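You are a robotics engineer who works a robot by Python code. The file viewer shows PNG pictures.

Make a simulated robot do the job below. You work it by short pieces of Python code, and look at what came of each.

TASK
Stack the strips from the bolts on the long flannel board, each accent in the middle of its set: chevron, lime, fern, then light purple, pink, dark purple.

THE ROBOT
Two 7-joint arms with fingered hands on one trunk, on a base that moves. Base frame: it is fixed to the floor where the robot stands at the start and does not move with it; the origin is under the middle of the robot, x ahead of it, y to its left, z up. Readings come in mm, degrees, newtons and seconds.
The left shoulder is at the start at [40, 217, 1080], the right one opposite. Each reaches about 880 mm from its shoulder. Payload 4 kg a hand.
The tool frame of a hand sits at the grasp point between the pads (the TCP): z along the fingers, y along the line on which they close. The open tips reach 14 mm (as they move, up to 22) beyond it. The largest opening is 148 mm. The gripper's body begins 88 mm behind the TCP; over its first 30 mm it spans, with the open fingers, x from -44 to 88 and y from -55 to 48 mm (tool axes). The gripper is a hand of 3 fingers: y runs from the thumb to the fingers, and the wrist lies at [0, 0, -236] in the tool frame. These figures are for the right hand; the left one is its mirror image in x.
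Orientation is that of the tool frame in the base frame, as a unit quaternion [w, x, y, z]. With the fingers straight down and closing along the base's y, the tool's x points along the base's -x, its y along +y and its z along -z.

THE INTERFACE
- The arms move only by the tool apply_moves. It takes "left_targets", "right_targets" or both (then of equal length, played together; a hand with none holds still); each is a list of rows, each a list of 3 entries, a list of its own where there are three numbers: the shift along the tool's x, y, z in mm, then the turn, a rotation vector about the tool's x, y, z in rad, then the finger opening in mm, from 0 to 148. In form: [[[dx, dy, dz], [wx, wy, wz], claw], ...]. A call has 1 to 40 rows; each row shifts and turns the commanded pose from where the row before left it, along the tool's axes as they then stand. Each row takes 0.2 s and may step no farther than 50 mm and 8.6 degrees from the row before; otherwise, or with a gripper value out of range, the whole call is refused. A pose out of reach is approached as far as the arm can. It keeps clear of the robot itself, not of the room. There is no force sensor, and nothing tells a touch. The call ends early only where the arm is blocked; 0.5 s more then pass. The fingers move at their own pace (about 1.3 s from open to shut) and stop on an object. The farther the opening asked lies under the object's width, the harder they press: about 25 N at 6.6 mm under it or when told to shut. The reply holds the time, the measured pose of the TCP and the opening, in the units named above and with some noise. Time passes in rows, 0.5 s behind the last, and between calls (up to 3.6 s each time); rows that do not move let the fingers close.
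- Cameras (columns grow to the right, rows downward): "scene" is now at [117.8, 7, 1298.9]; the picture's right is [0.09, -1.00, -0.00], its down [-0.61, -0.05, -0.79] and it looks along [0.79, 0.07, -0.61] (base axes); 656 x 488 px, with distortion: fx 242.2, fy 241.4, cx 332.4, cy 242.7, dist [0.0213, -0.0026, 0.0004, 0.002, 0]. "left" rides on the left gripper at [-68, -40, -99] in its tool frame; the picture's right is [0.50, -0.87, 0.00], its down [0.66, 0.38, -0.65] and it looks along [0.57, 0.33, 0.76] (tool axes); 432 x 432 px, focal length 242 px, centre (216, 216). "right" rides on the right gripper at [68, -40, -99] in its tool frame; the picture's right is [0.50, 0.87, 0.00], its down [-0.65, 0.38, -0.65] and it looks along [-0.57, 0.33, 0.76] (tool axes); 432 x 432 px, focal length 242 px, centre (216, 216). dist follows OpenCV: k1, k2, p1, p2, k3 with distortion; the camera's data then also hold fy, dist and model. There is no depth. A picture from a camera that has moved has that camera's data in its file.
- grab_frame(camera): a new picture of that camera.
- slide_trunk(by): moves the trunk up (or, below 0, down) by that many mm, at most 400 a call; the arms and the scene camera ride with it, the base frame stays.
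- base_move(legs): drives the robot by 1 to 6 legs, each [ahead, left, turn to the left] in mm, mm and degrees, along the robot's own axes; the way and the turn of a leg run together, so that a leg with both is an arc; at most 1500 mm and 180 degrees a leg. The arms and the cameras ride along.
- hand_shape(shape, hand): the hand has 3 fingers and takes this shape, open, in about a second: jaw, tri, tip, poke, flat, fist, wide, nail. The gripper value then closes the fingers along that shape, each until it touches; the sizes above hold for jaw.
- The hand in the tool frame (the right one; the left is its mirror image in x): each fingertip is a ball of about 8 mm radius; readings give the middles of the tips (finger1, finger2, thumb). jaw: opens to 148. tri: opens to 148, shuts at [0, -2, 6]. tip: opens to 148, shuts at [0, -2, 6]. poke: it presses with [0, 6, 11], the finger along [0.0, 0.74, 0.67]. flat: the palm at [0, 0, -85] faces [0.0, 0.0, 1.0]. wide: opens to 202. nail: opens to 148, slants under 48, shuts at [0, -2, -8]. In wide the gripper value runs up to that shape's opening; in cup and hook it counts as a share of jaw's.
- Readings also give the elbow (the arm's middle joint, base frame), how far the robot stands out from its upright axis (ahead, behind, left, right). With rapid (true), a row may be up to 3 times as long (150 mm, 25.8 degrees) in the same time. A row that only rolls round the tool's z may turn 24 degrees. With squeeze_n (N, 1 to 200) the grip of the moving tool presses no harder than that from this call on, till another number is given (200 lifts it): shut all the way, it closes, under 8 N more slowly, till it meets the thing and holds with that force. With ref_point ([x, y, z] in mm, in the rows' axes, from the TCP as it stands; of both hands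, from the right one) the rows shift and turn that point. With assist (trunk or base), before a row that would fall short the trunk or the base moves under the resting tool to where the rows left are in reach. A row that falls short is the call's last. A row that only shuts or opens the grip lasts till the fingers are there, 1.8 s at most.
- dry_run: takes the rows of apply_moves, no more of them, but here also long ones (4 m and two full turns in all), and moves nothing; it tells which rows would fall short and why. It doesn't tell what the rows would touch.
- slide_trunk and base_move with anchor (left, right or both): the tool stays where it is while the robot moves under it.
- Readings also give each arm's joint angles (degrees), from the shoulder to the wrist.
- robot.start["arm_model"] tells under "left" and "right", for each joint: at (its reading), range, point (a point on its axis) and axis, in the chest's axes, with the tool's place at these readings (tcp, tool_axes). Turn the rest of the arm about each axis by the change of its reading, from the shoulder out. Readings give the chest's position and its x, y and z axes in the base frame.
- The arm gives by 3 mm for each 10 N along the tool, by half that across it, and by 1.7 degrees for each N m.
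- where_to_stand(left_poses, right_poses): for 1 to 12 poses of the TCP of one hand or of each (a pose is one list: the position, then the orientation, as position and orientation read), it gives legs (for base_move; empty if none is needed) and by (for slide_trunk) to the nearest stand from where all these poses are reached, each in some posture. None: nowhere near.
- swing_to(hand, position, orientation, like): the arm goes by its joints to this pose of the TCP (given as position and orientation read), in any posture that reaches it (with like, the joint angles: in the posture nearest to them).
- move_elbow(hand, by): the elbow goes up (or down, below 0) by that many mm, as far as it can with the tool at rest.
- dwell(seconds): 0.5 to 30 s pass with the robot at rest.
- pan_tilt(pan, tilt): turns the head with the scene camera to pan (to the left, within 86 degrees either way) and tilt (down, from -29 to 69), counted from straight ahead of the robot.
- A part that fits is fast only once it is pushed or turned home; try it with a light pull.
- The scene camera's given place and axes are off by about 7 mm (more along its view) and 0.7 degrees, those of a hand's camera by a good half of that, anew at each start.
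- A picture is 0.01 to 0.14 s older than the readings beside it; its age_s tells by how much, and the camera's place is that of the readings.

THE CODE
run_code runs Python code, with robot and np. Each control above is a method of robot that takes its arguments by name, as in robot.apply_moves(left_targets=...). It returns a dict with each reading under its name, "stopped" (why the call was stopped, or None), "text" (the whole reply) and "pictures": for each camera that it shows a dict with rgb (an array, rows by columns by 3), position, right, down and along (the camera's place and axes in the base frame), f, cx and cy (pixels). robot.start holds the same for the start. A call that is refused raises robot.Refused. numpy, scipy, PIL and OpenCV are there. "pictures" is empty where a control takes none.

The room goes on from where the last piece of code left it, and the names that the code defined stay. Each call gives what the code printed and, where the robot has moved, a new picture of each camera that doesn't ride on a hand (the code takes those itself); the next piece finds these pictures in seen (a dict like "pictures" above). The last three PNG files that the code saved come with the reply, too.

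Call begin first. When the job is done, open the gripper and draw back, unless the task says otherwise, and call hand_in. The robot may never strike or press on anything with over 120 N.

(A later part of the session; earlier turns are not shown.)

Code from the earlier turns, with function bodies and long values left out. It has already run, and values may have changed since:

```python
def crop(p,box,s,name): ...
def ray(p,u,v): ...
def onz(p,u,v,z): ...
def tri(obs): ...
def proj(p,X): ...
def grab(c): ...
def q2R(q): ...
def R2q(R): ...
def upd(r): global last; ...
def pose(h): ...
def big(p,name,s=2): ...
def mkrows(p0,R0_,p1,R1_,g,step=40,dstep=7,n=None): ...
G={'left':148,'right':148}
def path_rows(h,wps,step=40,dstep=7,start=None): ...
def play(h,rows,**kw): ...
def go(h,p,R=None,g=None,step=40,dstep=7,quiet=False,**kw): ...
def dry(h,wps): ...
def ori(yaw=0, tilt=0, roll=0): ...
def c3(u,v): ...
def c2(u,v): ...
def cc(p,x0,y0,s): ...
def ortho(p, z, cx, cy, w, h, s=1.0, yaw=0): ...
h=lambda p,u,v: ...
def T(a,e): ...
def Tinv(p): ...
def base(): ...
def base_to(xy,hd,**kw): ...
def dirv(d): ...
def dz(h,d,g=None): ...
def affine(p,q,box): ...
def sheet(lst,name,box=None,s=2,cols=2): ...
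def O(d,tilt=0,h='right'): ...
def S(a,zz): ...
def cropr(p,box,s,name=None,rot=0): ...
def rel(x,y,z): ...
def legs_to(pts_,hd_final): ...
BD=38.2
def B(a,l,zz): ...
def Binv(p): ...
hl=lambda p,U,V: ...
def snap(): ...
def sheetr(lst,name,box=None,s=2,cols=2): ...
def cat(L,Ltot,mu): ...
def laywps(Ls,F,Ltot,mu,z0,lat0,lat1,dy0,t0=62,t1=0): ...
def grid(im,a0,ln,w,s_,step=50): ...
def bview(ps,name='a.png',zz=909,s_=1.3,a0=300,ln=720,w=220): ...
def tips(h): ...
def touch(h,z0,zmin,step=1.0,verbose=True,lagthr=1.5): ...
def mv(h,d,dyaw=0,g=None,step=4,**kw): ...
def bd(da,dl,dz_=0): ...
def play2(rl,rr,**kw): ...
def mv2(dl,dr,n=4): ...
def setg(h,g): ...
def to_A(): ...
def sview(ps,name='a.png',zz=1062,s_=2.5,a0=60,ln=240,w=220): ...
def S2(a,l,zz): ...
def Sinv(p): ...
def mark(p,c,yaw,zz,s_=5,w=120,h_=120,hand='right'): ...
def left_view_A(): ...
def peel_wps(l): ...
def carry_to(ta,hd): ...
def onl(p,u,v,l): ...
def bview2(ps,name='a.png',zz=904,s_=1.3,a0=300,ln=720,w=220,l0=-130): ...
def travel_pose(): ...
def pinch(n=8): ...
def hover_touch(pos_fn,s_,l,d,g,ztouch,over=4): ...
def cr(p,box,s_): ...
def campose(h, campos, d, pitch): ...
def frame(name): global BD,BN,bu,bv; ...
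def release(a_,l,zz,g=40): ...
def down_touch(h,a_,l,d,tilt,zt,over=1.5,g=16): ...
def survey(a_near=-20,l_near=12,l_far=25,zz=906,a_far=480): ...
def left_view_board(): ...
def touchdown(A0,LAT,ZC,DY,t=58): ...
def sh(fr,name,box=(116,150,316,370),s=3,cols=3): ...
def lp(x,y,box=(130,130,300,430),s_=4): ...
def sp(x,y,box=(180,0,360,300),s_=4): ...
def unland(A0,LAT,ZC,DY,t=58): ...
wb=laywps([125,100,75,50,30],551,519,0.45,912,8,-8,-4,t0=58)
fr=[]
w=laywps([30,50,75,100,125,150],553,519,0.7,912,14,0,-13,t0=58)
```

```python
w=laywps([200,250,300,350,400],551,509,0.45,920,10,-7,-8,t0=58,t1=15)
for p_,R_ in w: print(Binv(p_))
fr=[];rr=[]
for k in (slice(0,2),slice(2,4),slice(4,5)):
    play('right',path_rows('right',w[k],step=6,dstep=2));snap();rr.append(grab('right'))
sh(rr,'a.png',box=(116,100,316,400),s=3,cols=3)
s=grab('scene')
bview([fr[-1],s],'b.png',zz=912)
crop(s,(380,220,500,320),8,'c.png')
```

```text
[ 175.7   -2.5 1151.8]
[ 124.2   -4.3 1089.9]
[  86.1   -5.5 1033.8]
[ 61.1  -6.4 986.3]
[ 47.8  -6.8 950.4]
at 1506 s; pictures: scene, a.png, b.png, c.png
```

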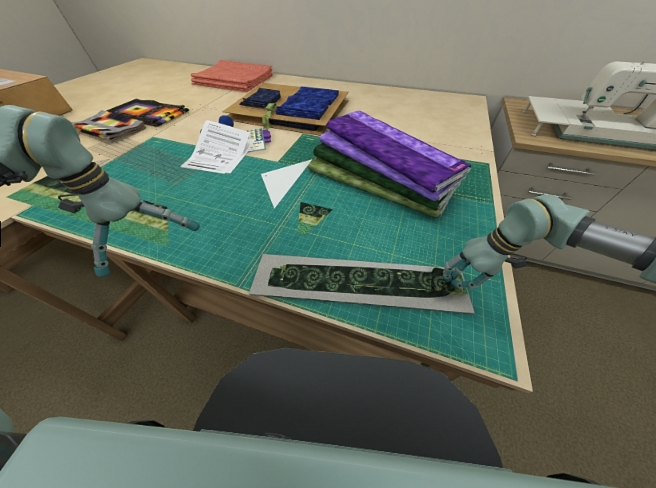

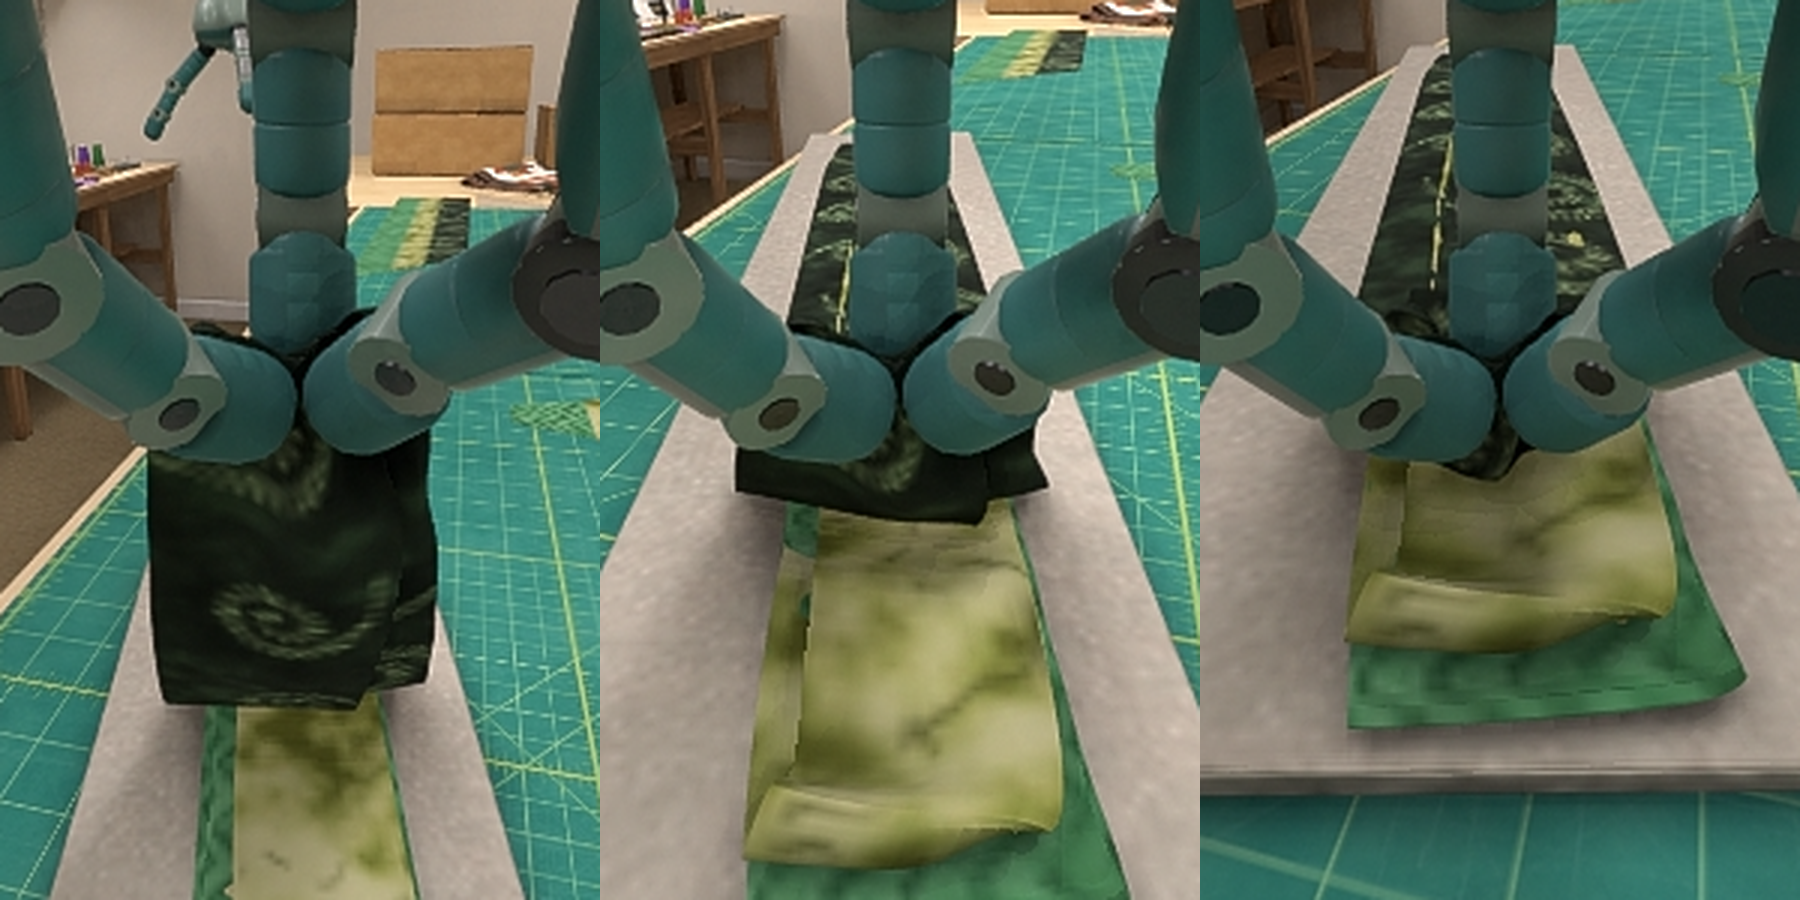

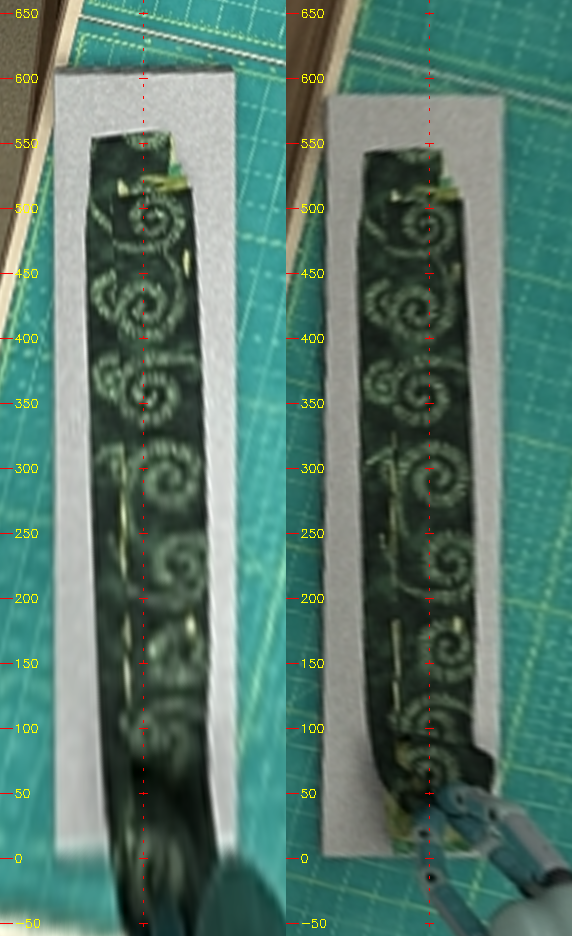

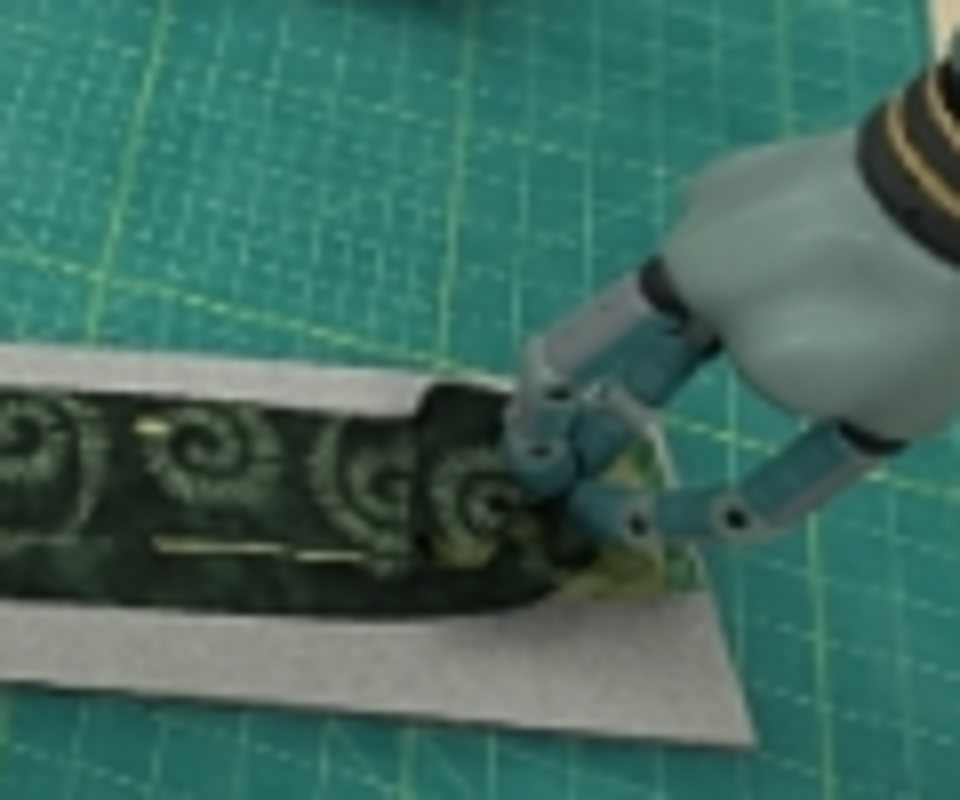

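```python
rr=[];sc=[]
go('right',B(39,-7,945),O(BD,18),step=2,dstep=1,quiet=True);rr.append(grab('right'));sc.append(grab('scene'))
go('right',B(34,-7,941),O(BD,18),step=2,dstep=1,quiet=True);rr.append(grab('right'));sc.append(grab('scene'));l=grab('left')
sh(rr,'a.png',box=(116,100,316,400),s=3,cols=2)
sheet(sc,'c.png',box=(380,220,500,320),s=7,cols=2)
bview([fr[-1],l],'b.png',zz=912)
```

```text
at 1508 s; pictures: scene, a.png, c.png, b.png
```

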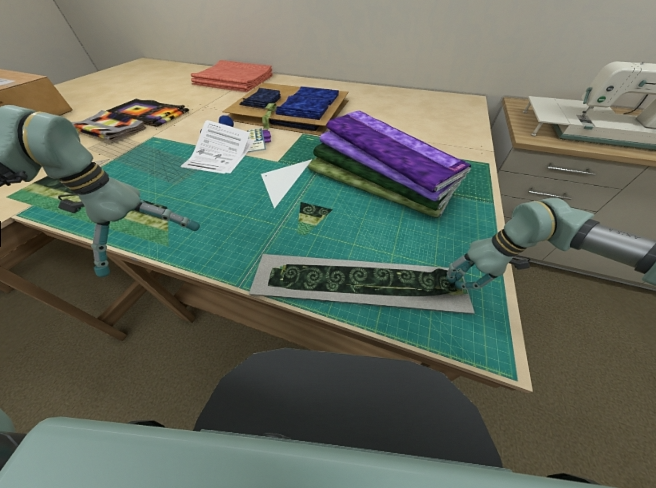

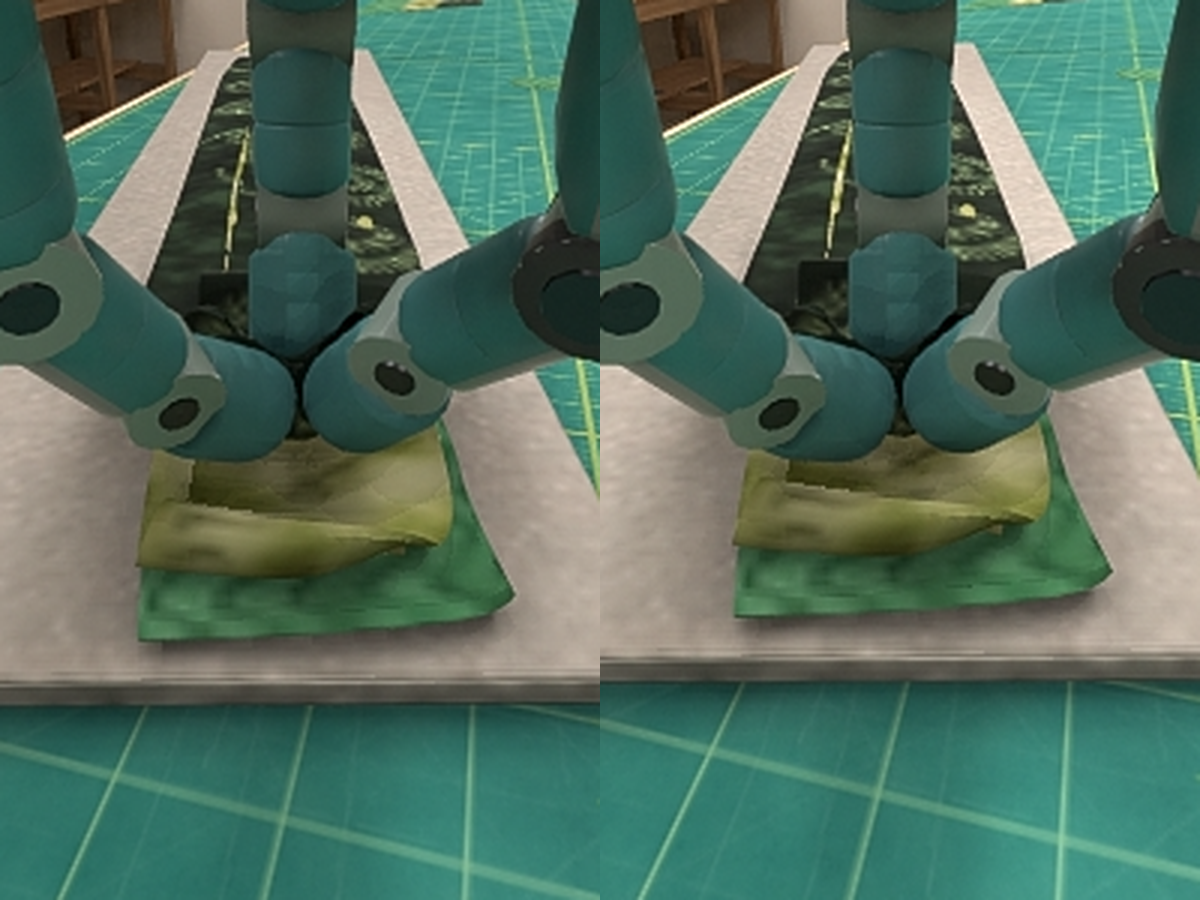

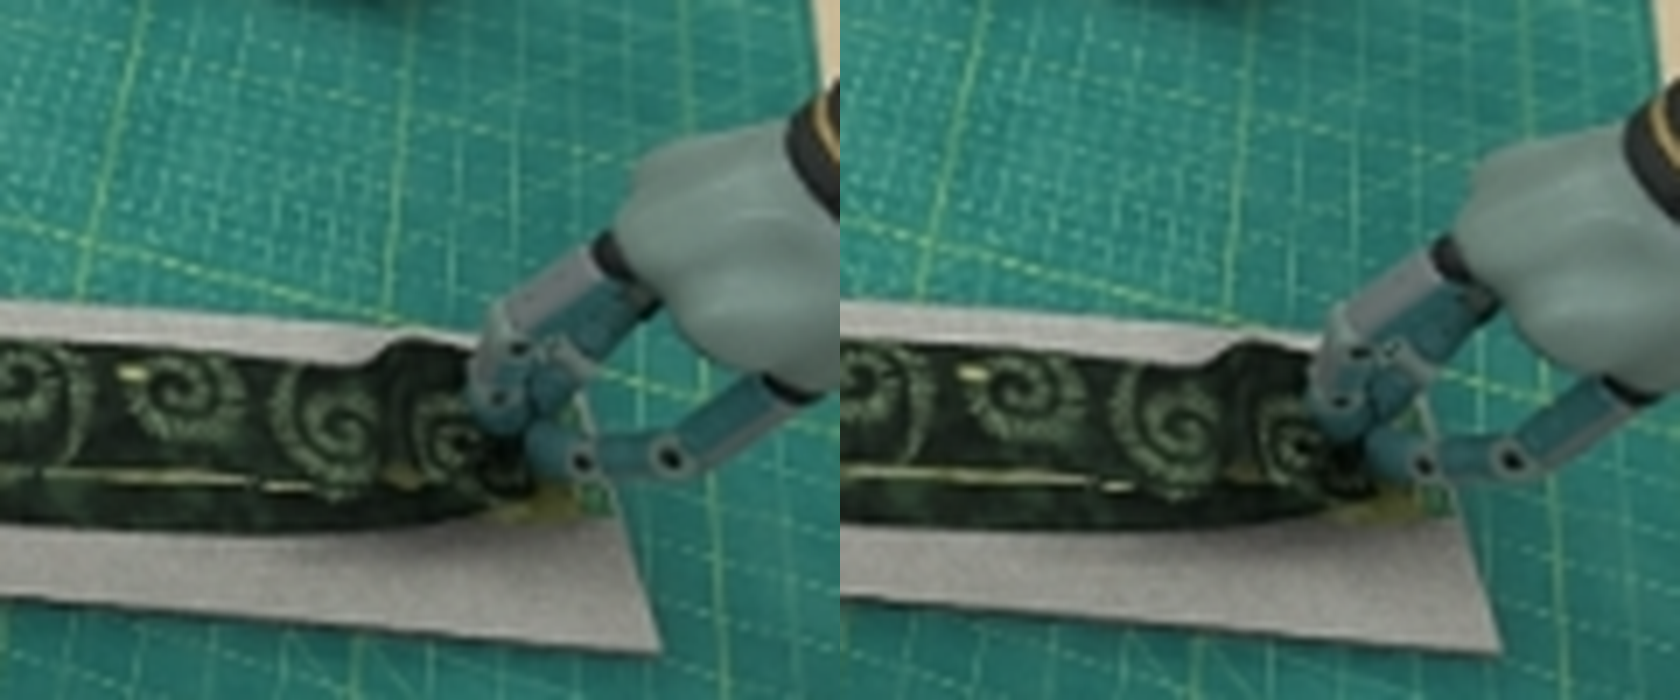

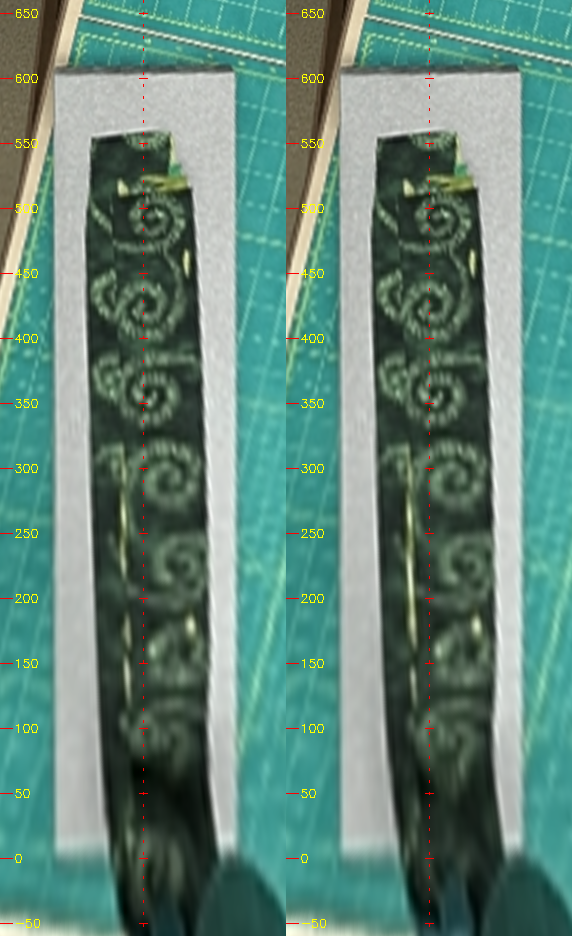

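```python
rr=[];sc=[]
go('right',B(28,-7,941),O(BD,18),step=2,dstep=1,quiet=True);rr.append(grab('right'));sc.append(grab('scene'))
go('right',B(23,-7,941),O(BD,18),step=2,dstep=1,quiet=True);rr.append(grab('right'));sc.append(grab('scene'));l2=grab('left')
sh(rr,'a.png',box=(116,100,316,400),s=3,cols=2)
sheet(sc,'c.png',box=(380,220,500,320),s=7,cols=2)
bview([l,l2],'b.png',zz=912)
```

```text
at 1510 s; pictures: scene, a.png, c.png, b.png
```

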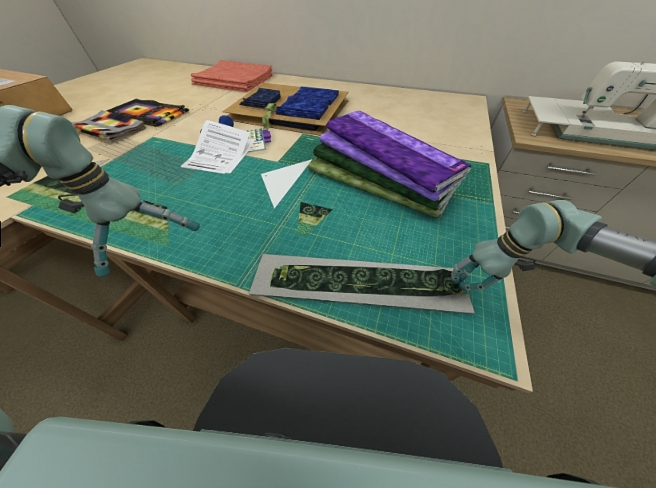

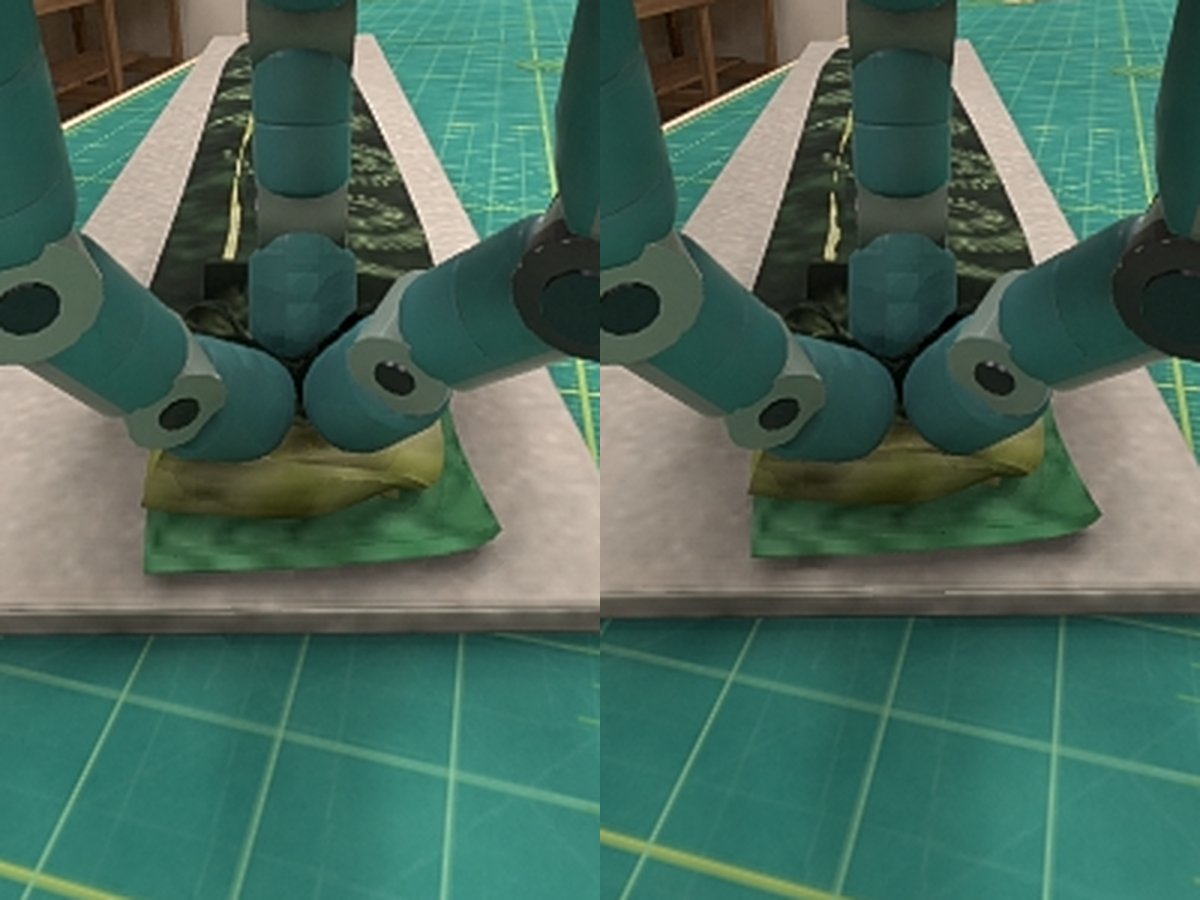

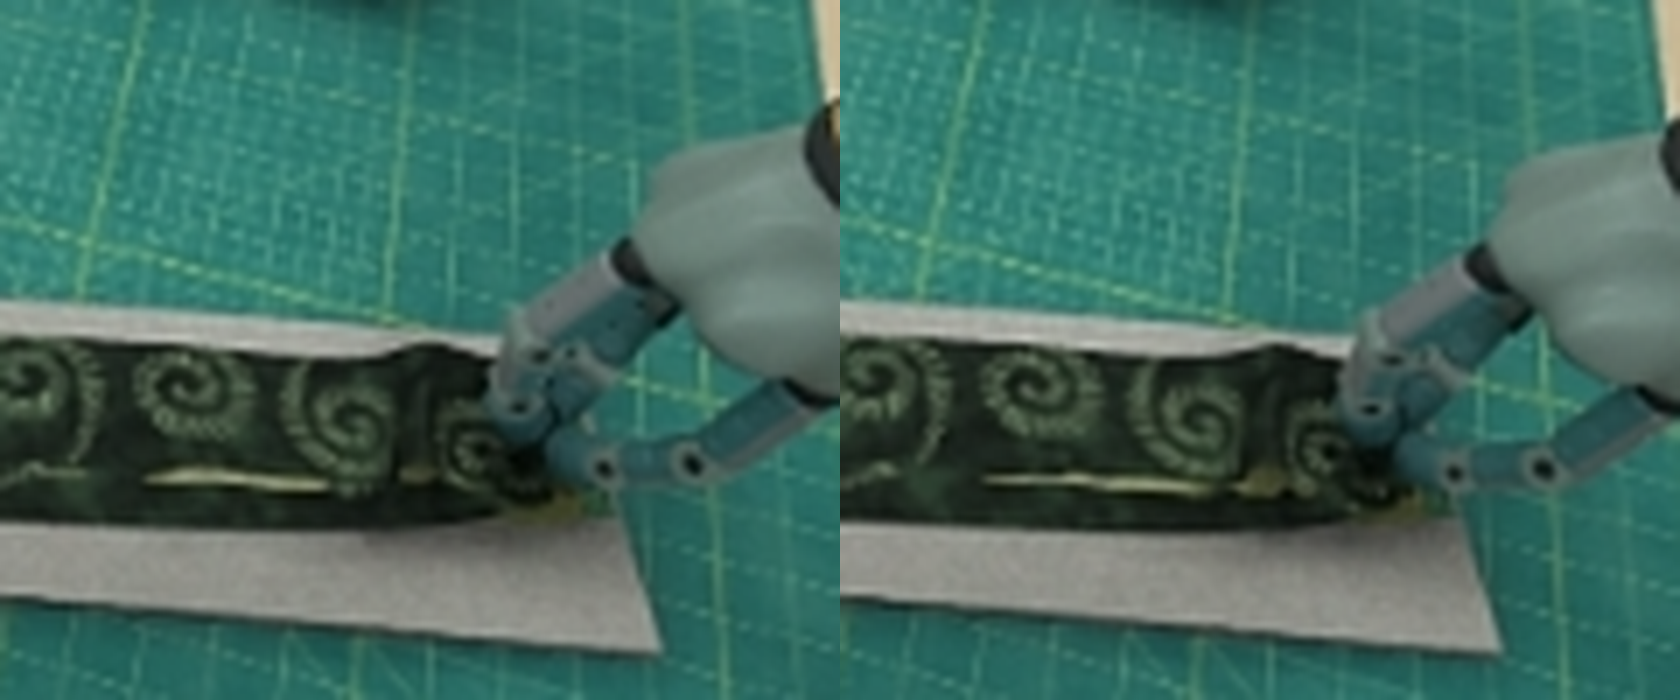

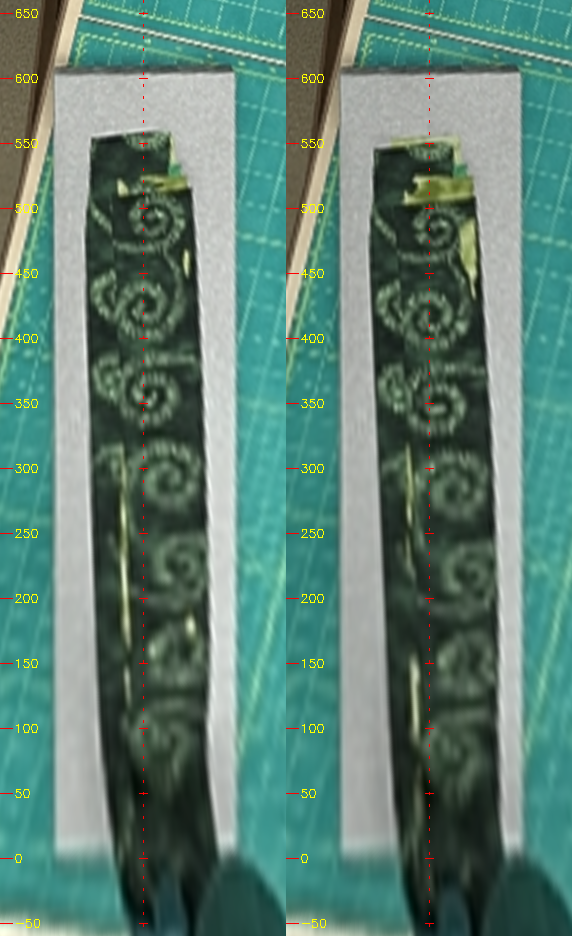

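```python
rr=[]
go('right',B(24,-7,939),O(BD,18),step=2,dstep=1,quiet=True)
r=play('right',[[[0,0,0],[0,0,0],14]],squeeze_n=200);rr.append(grab('right'))
r=play('right',[[[0,0,0],[0,0,0],28]]);rr.append(grab('right'))
go('right',B(18,-7,955),O(BD,18),step=3,quiet=True);rr.append(grab('right'))
go('right',B(-20,-7,968),O(BD,20),g=95,step=8,quiet=True);setg('right',95);a=grab('right');rr.append(a)
sh(rr,'a.png',box=(116,130,316,330),s=4,cols=2)
go('right',B(30,-5,990),O(BD,0),g=100,quiet=True);b=grab('right')
bview([a,b],'b.png',zz=918,s_=4,a0=70,ln=200,w=150)
crop(grab('scene'),(400,250,490,320),10,'c.png')
```

```text
at 1518 s; pictures: scene, a.png, b.png, c.png
```

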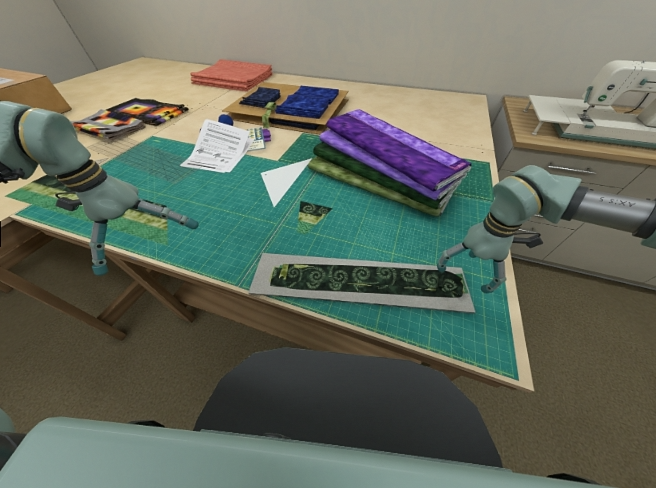

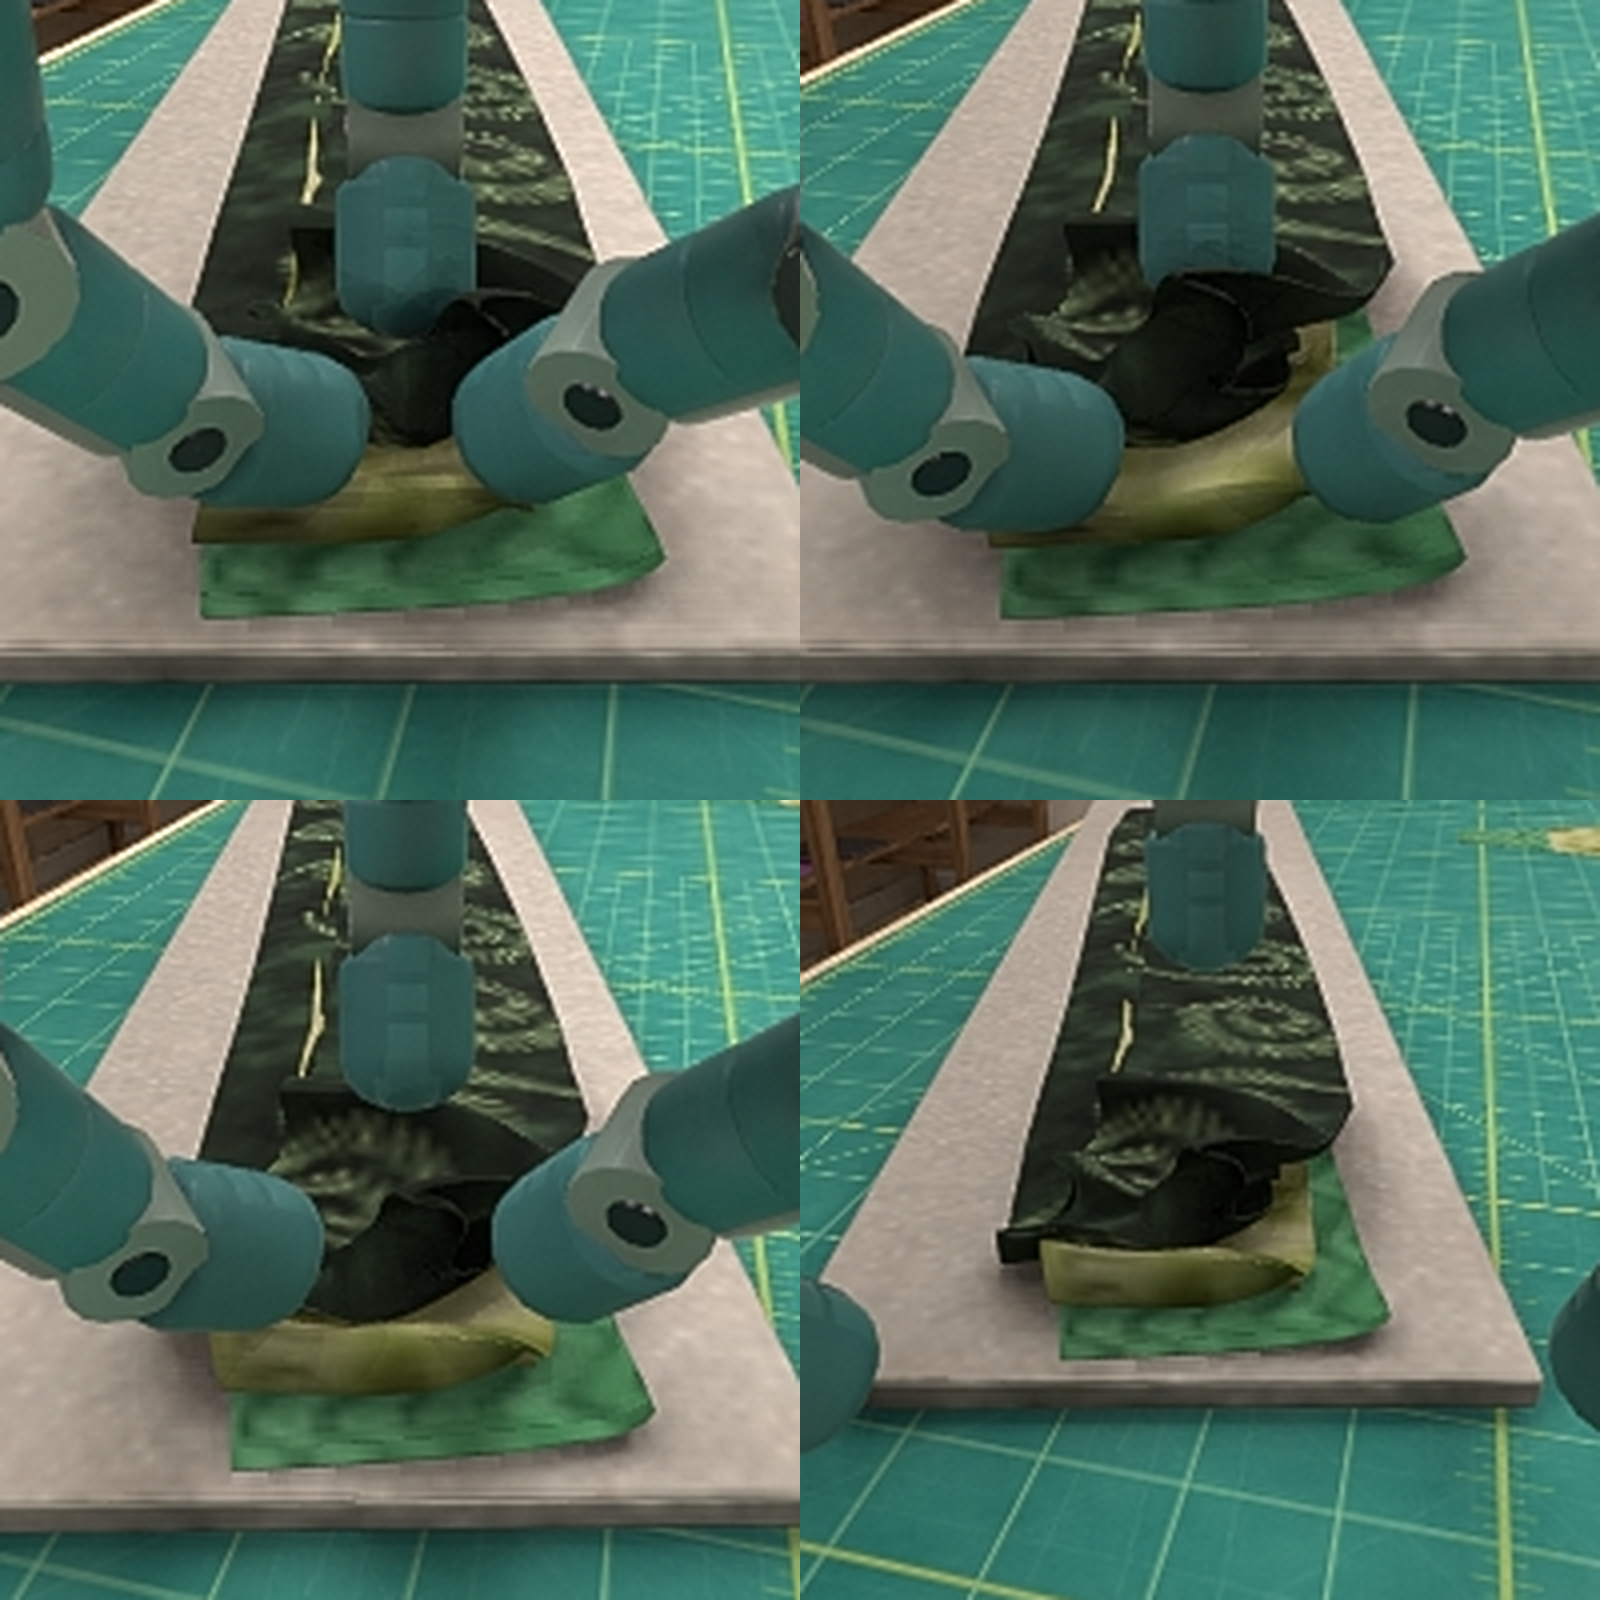

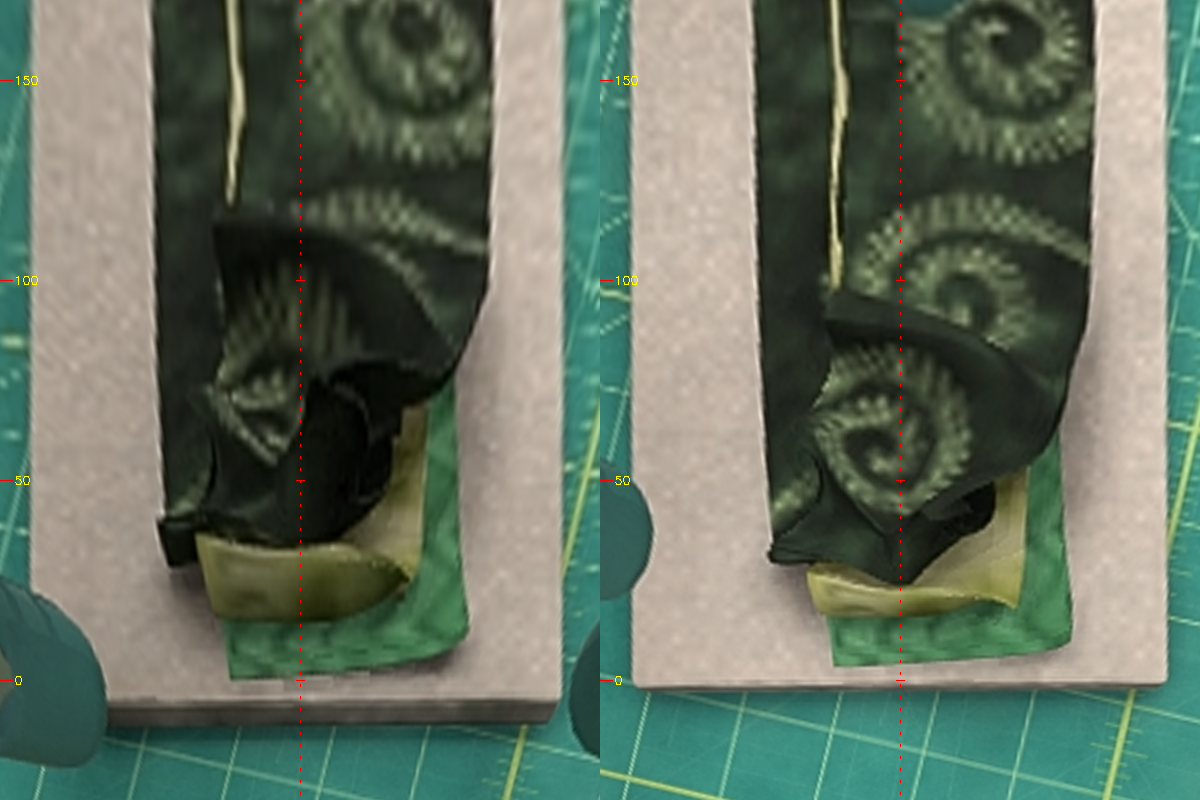

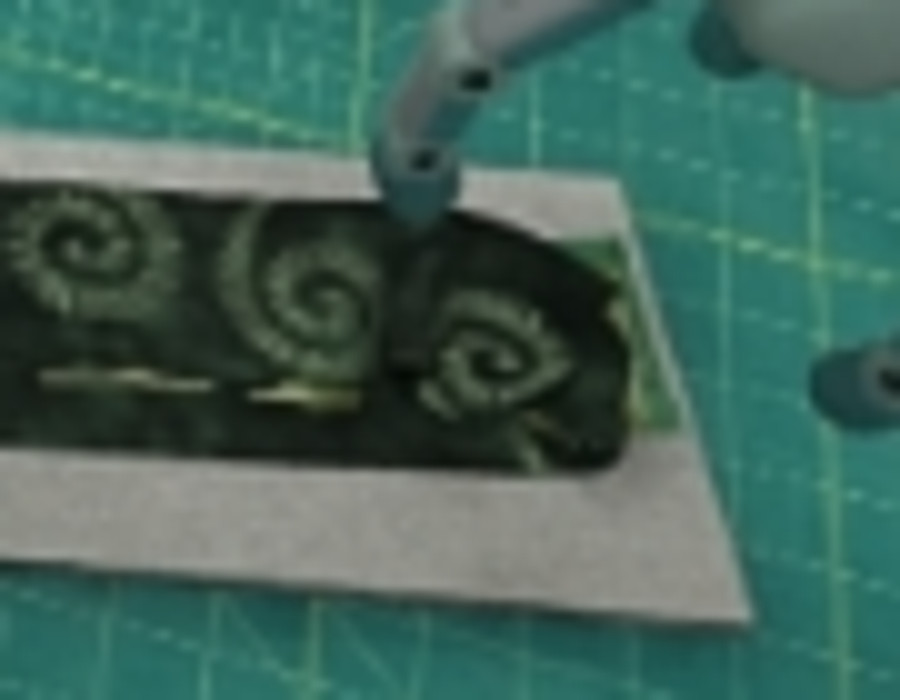

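```python
go('right',B(-10,-5,1000),O(BD,20),g=22,quiet=True);setg('right',22)
upd(robot.hand_shape(shape='jaw',hand='left'));G['left']=148
go('left',B(400,10,1050),O(BD+180,20,'left'),g=22,quiet=True);setg('left',22)
go('left',B(170,-8,990),O(BD+180,22,'left'),quiet=True)
down_touch('left',160,-8,BD+180,22,929.5,over=2.5,g=22)
def stroke(a0,l0,a1,l1,zz,n=3,tilt=22,d=None):
    d=BD if d is None else d
    R=O(d,tilt);fr=[]
    go('right',B(a0,l0,zz+35),R,step=15,quiet=True)
    go('right',B(a0,l0,zz+8),R,step=4,quiet=True);fr.append(grab('right'))
    go('right',B(a0,l0,zz),R,step=2,quiet=True);print(Binv(pose('right')[0]));fr.append(grab('right'))
    for k in range(1,n+1):
        go('right',B(a0+(a1-a0)*k/n,l0+(l1-l0)*k/n,zz),R,step=2,quiet=True);print(Binv(pose('right')[0]));fr.append(grab('right'))
    return fr
fr=stroke(72,-14,42,-16,931,n=4)
sh(fr,'a.png',box=(116,150,316,370),s=3)
cropr(grab('left'),(130,160,300,290),5,'b.png',180)
```

```text
left [(933.0, 0.3), (931.5, 0.0), (930.0, 0.5), (928.5, 1.8), (927.0, 3.2)]
[ 71.9 -15.7 931.2]
[ 63.8 -13.5 931.9]
[ 57.5 -14.4 929.1]
[ 49.1 -15.2 931.2]
[ 41.4 -17.3 932.1]
at 1544 s; pictures: scene, a.png, b.png
```

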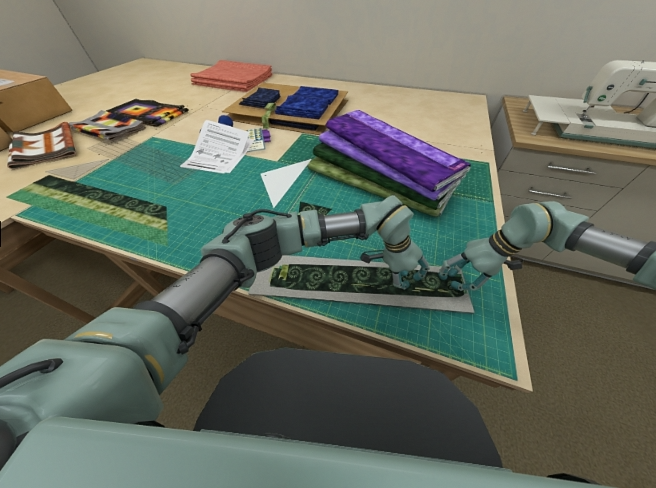

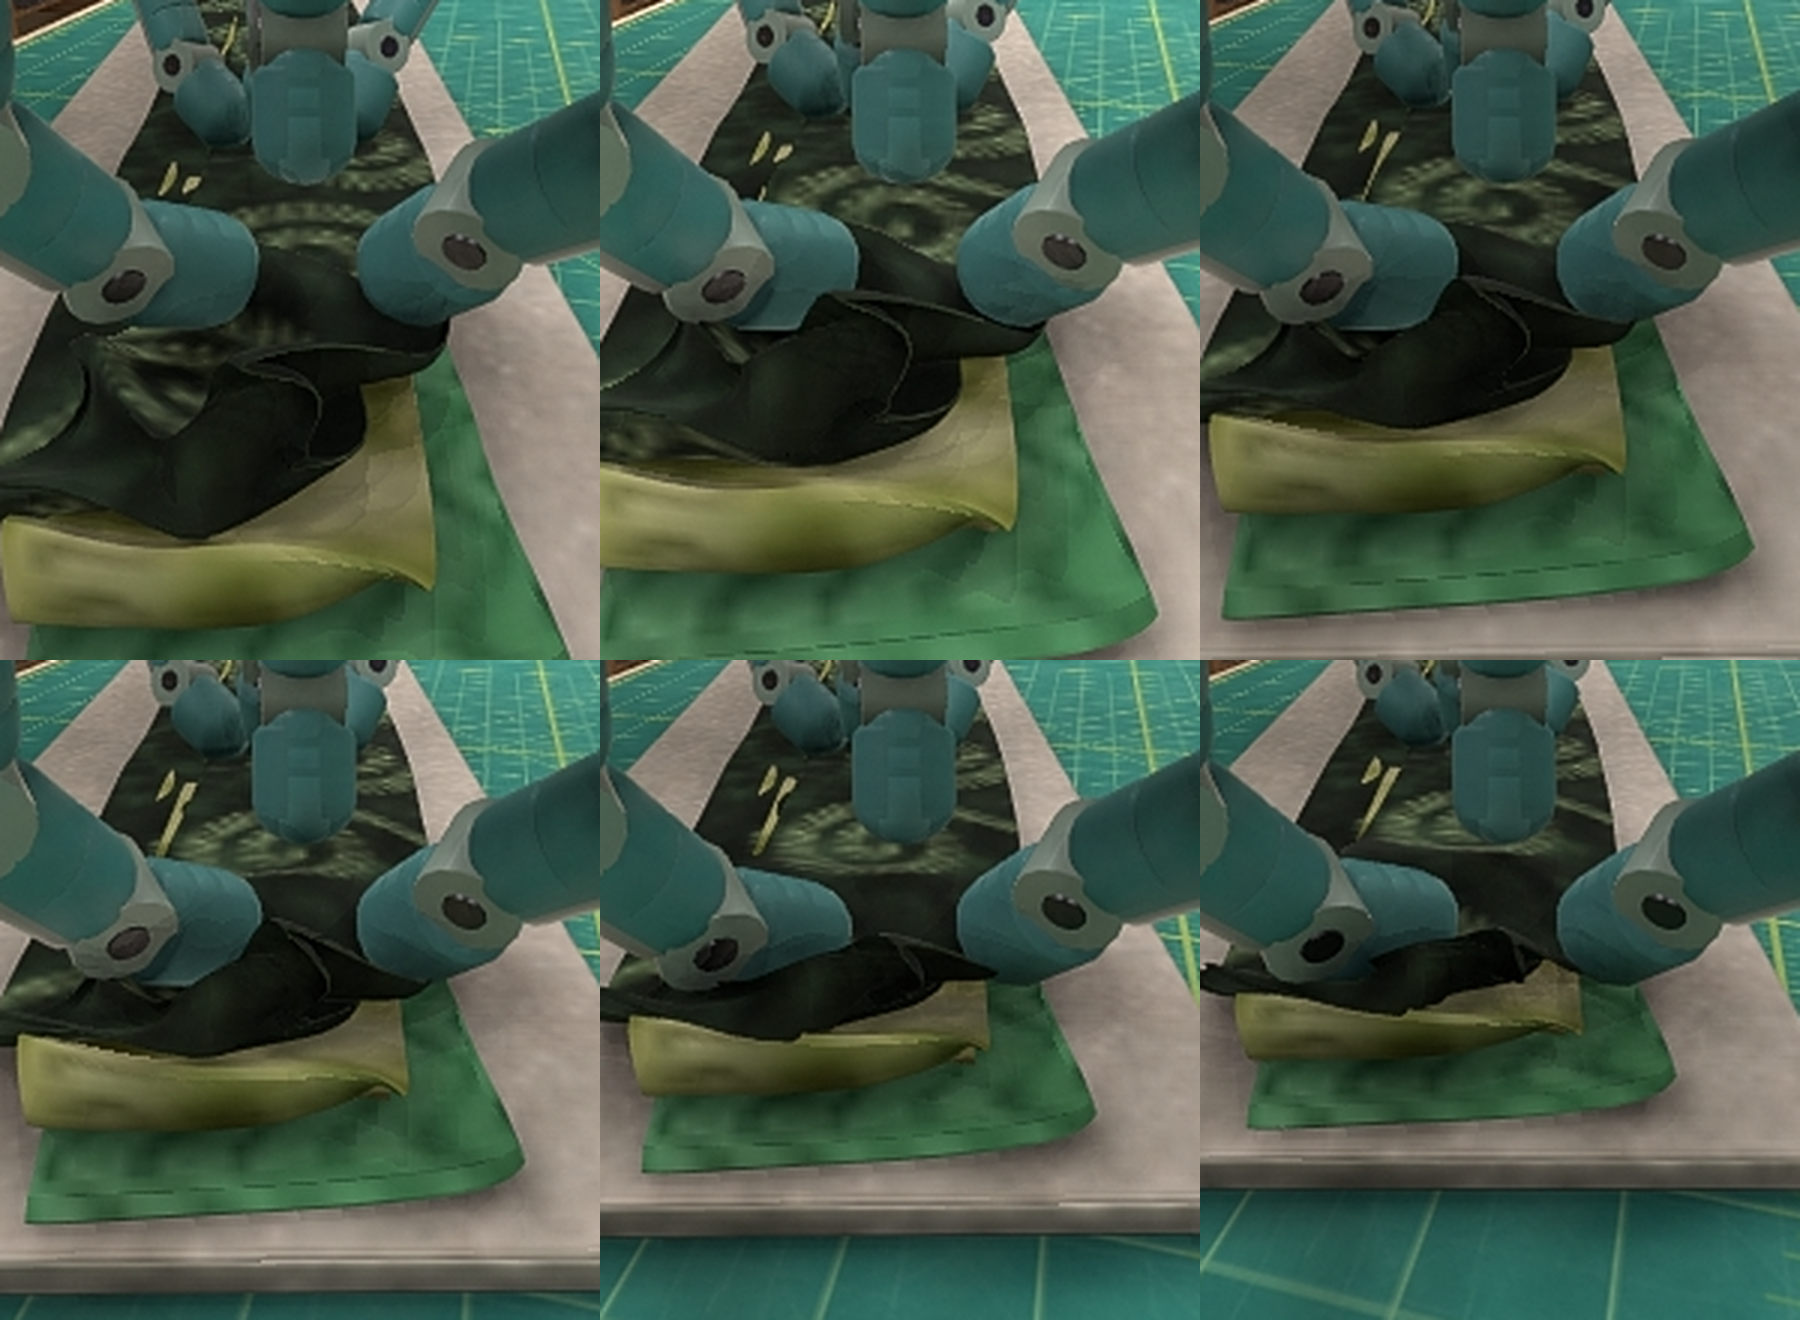

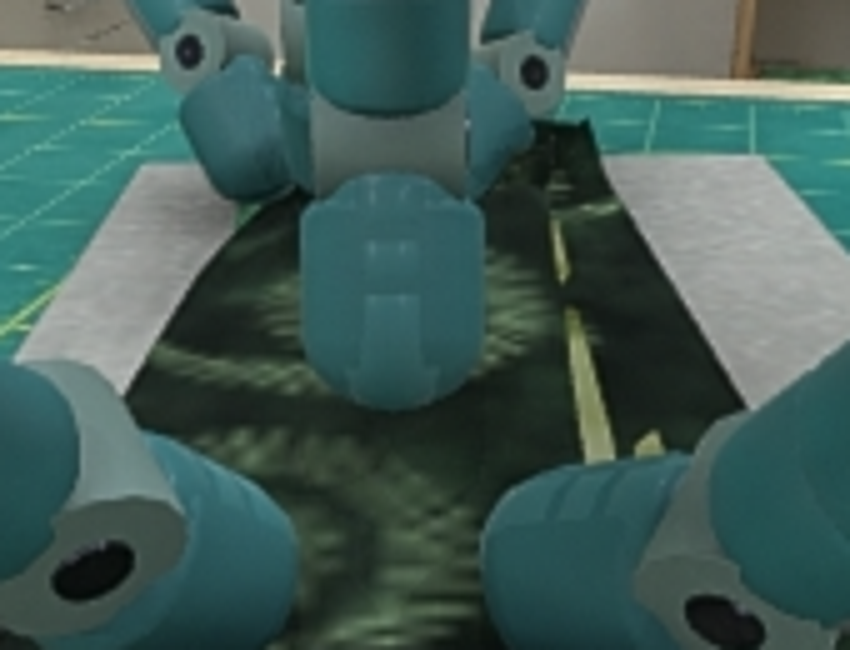

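```python
def look_near(l=-7,zz=918):
    mv('right',bd(0,0,22),step=4)
    go('right',B(-20,l,972),O(BD,20),g=95,step=12,quiet=True);setg('right',95);a=grab('right')
    go('right',B(5,l,990),O(BD,0),quiet=True);b=grab('right')
    sh([a,b],'a.png',box=(116,130,316,330),s=4,cols=2)
    bview([a,b],'b.png',zz=zz,s_=4,a0=70,ln=200,w=150)
    return a,b
go('right',B(31,-15,931),O(BD,22),step=2,quiet=True);c=grab('right')
a,b=look_near()
sh([c,grab('left')],'c.png',box=(116,130,316,330),s=3,cols=2)
```

```text
at 1550 s; pictures: scene, a.png, b.png, c.png
```

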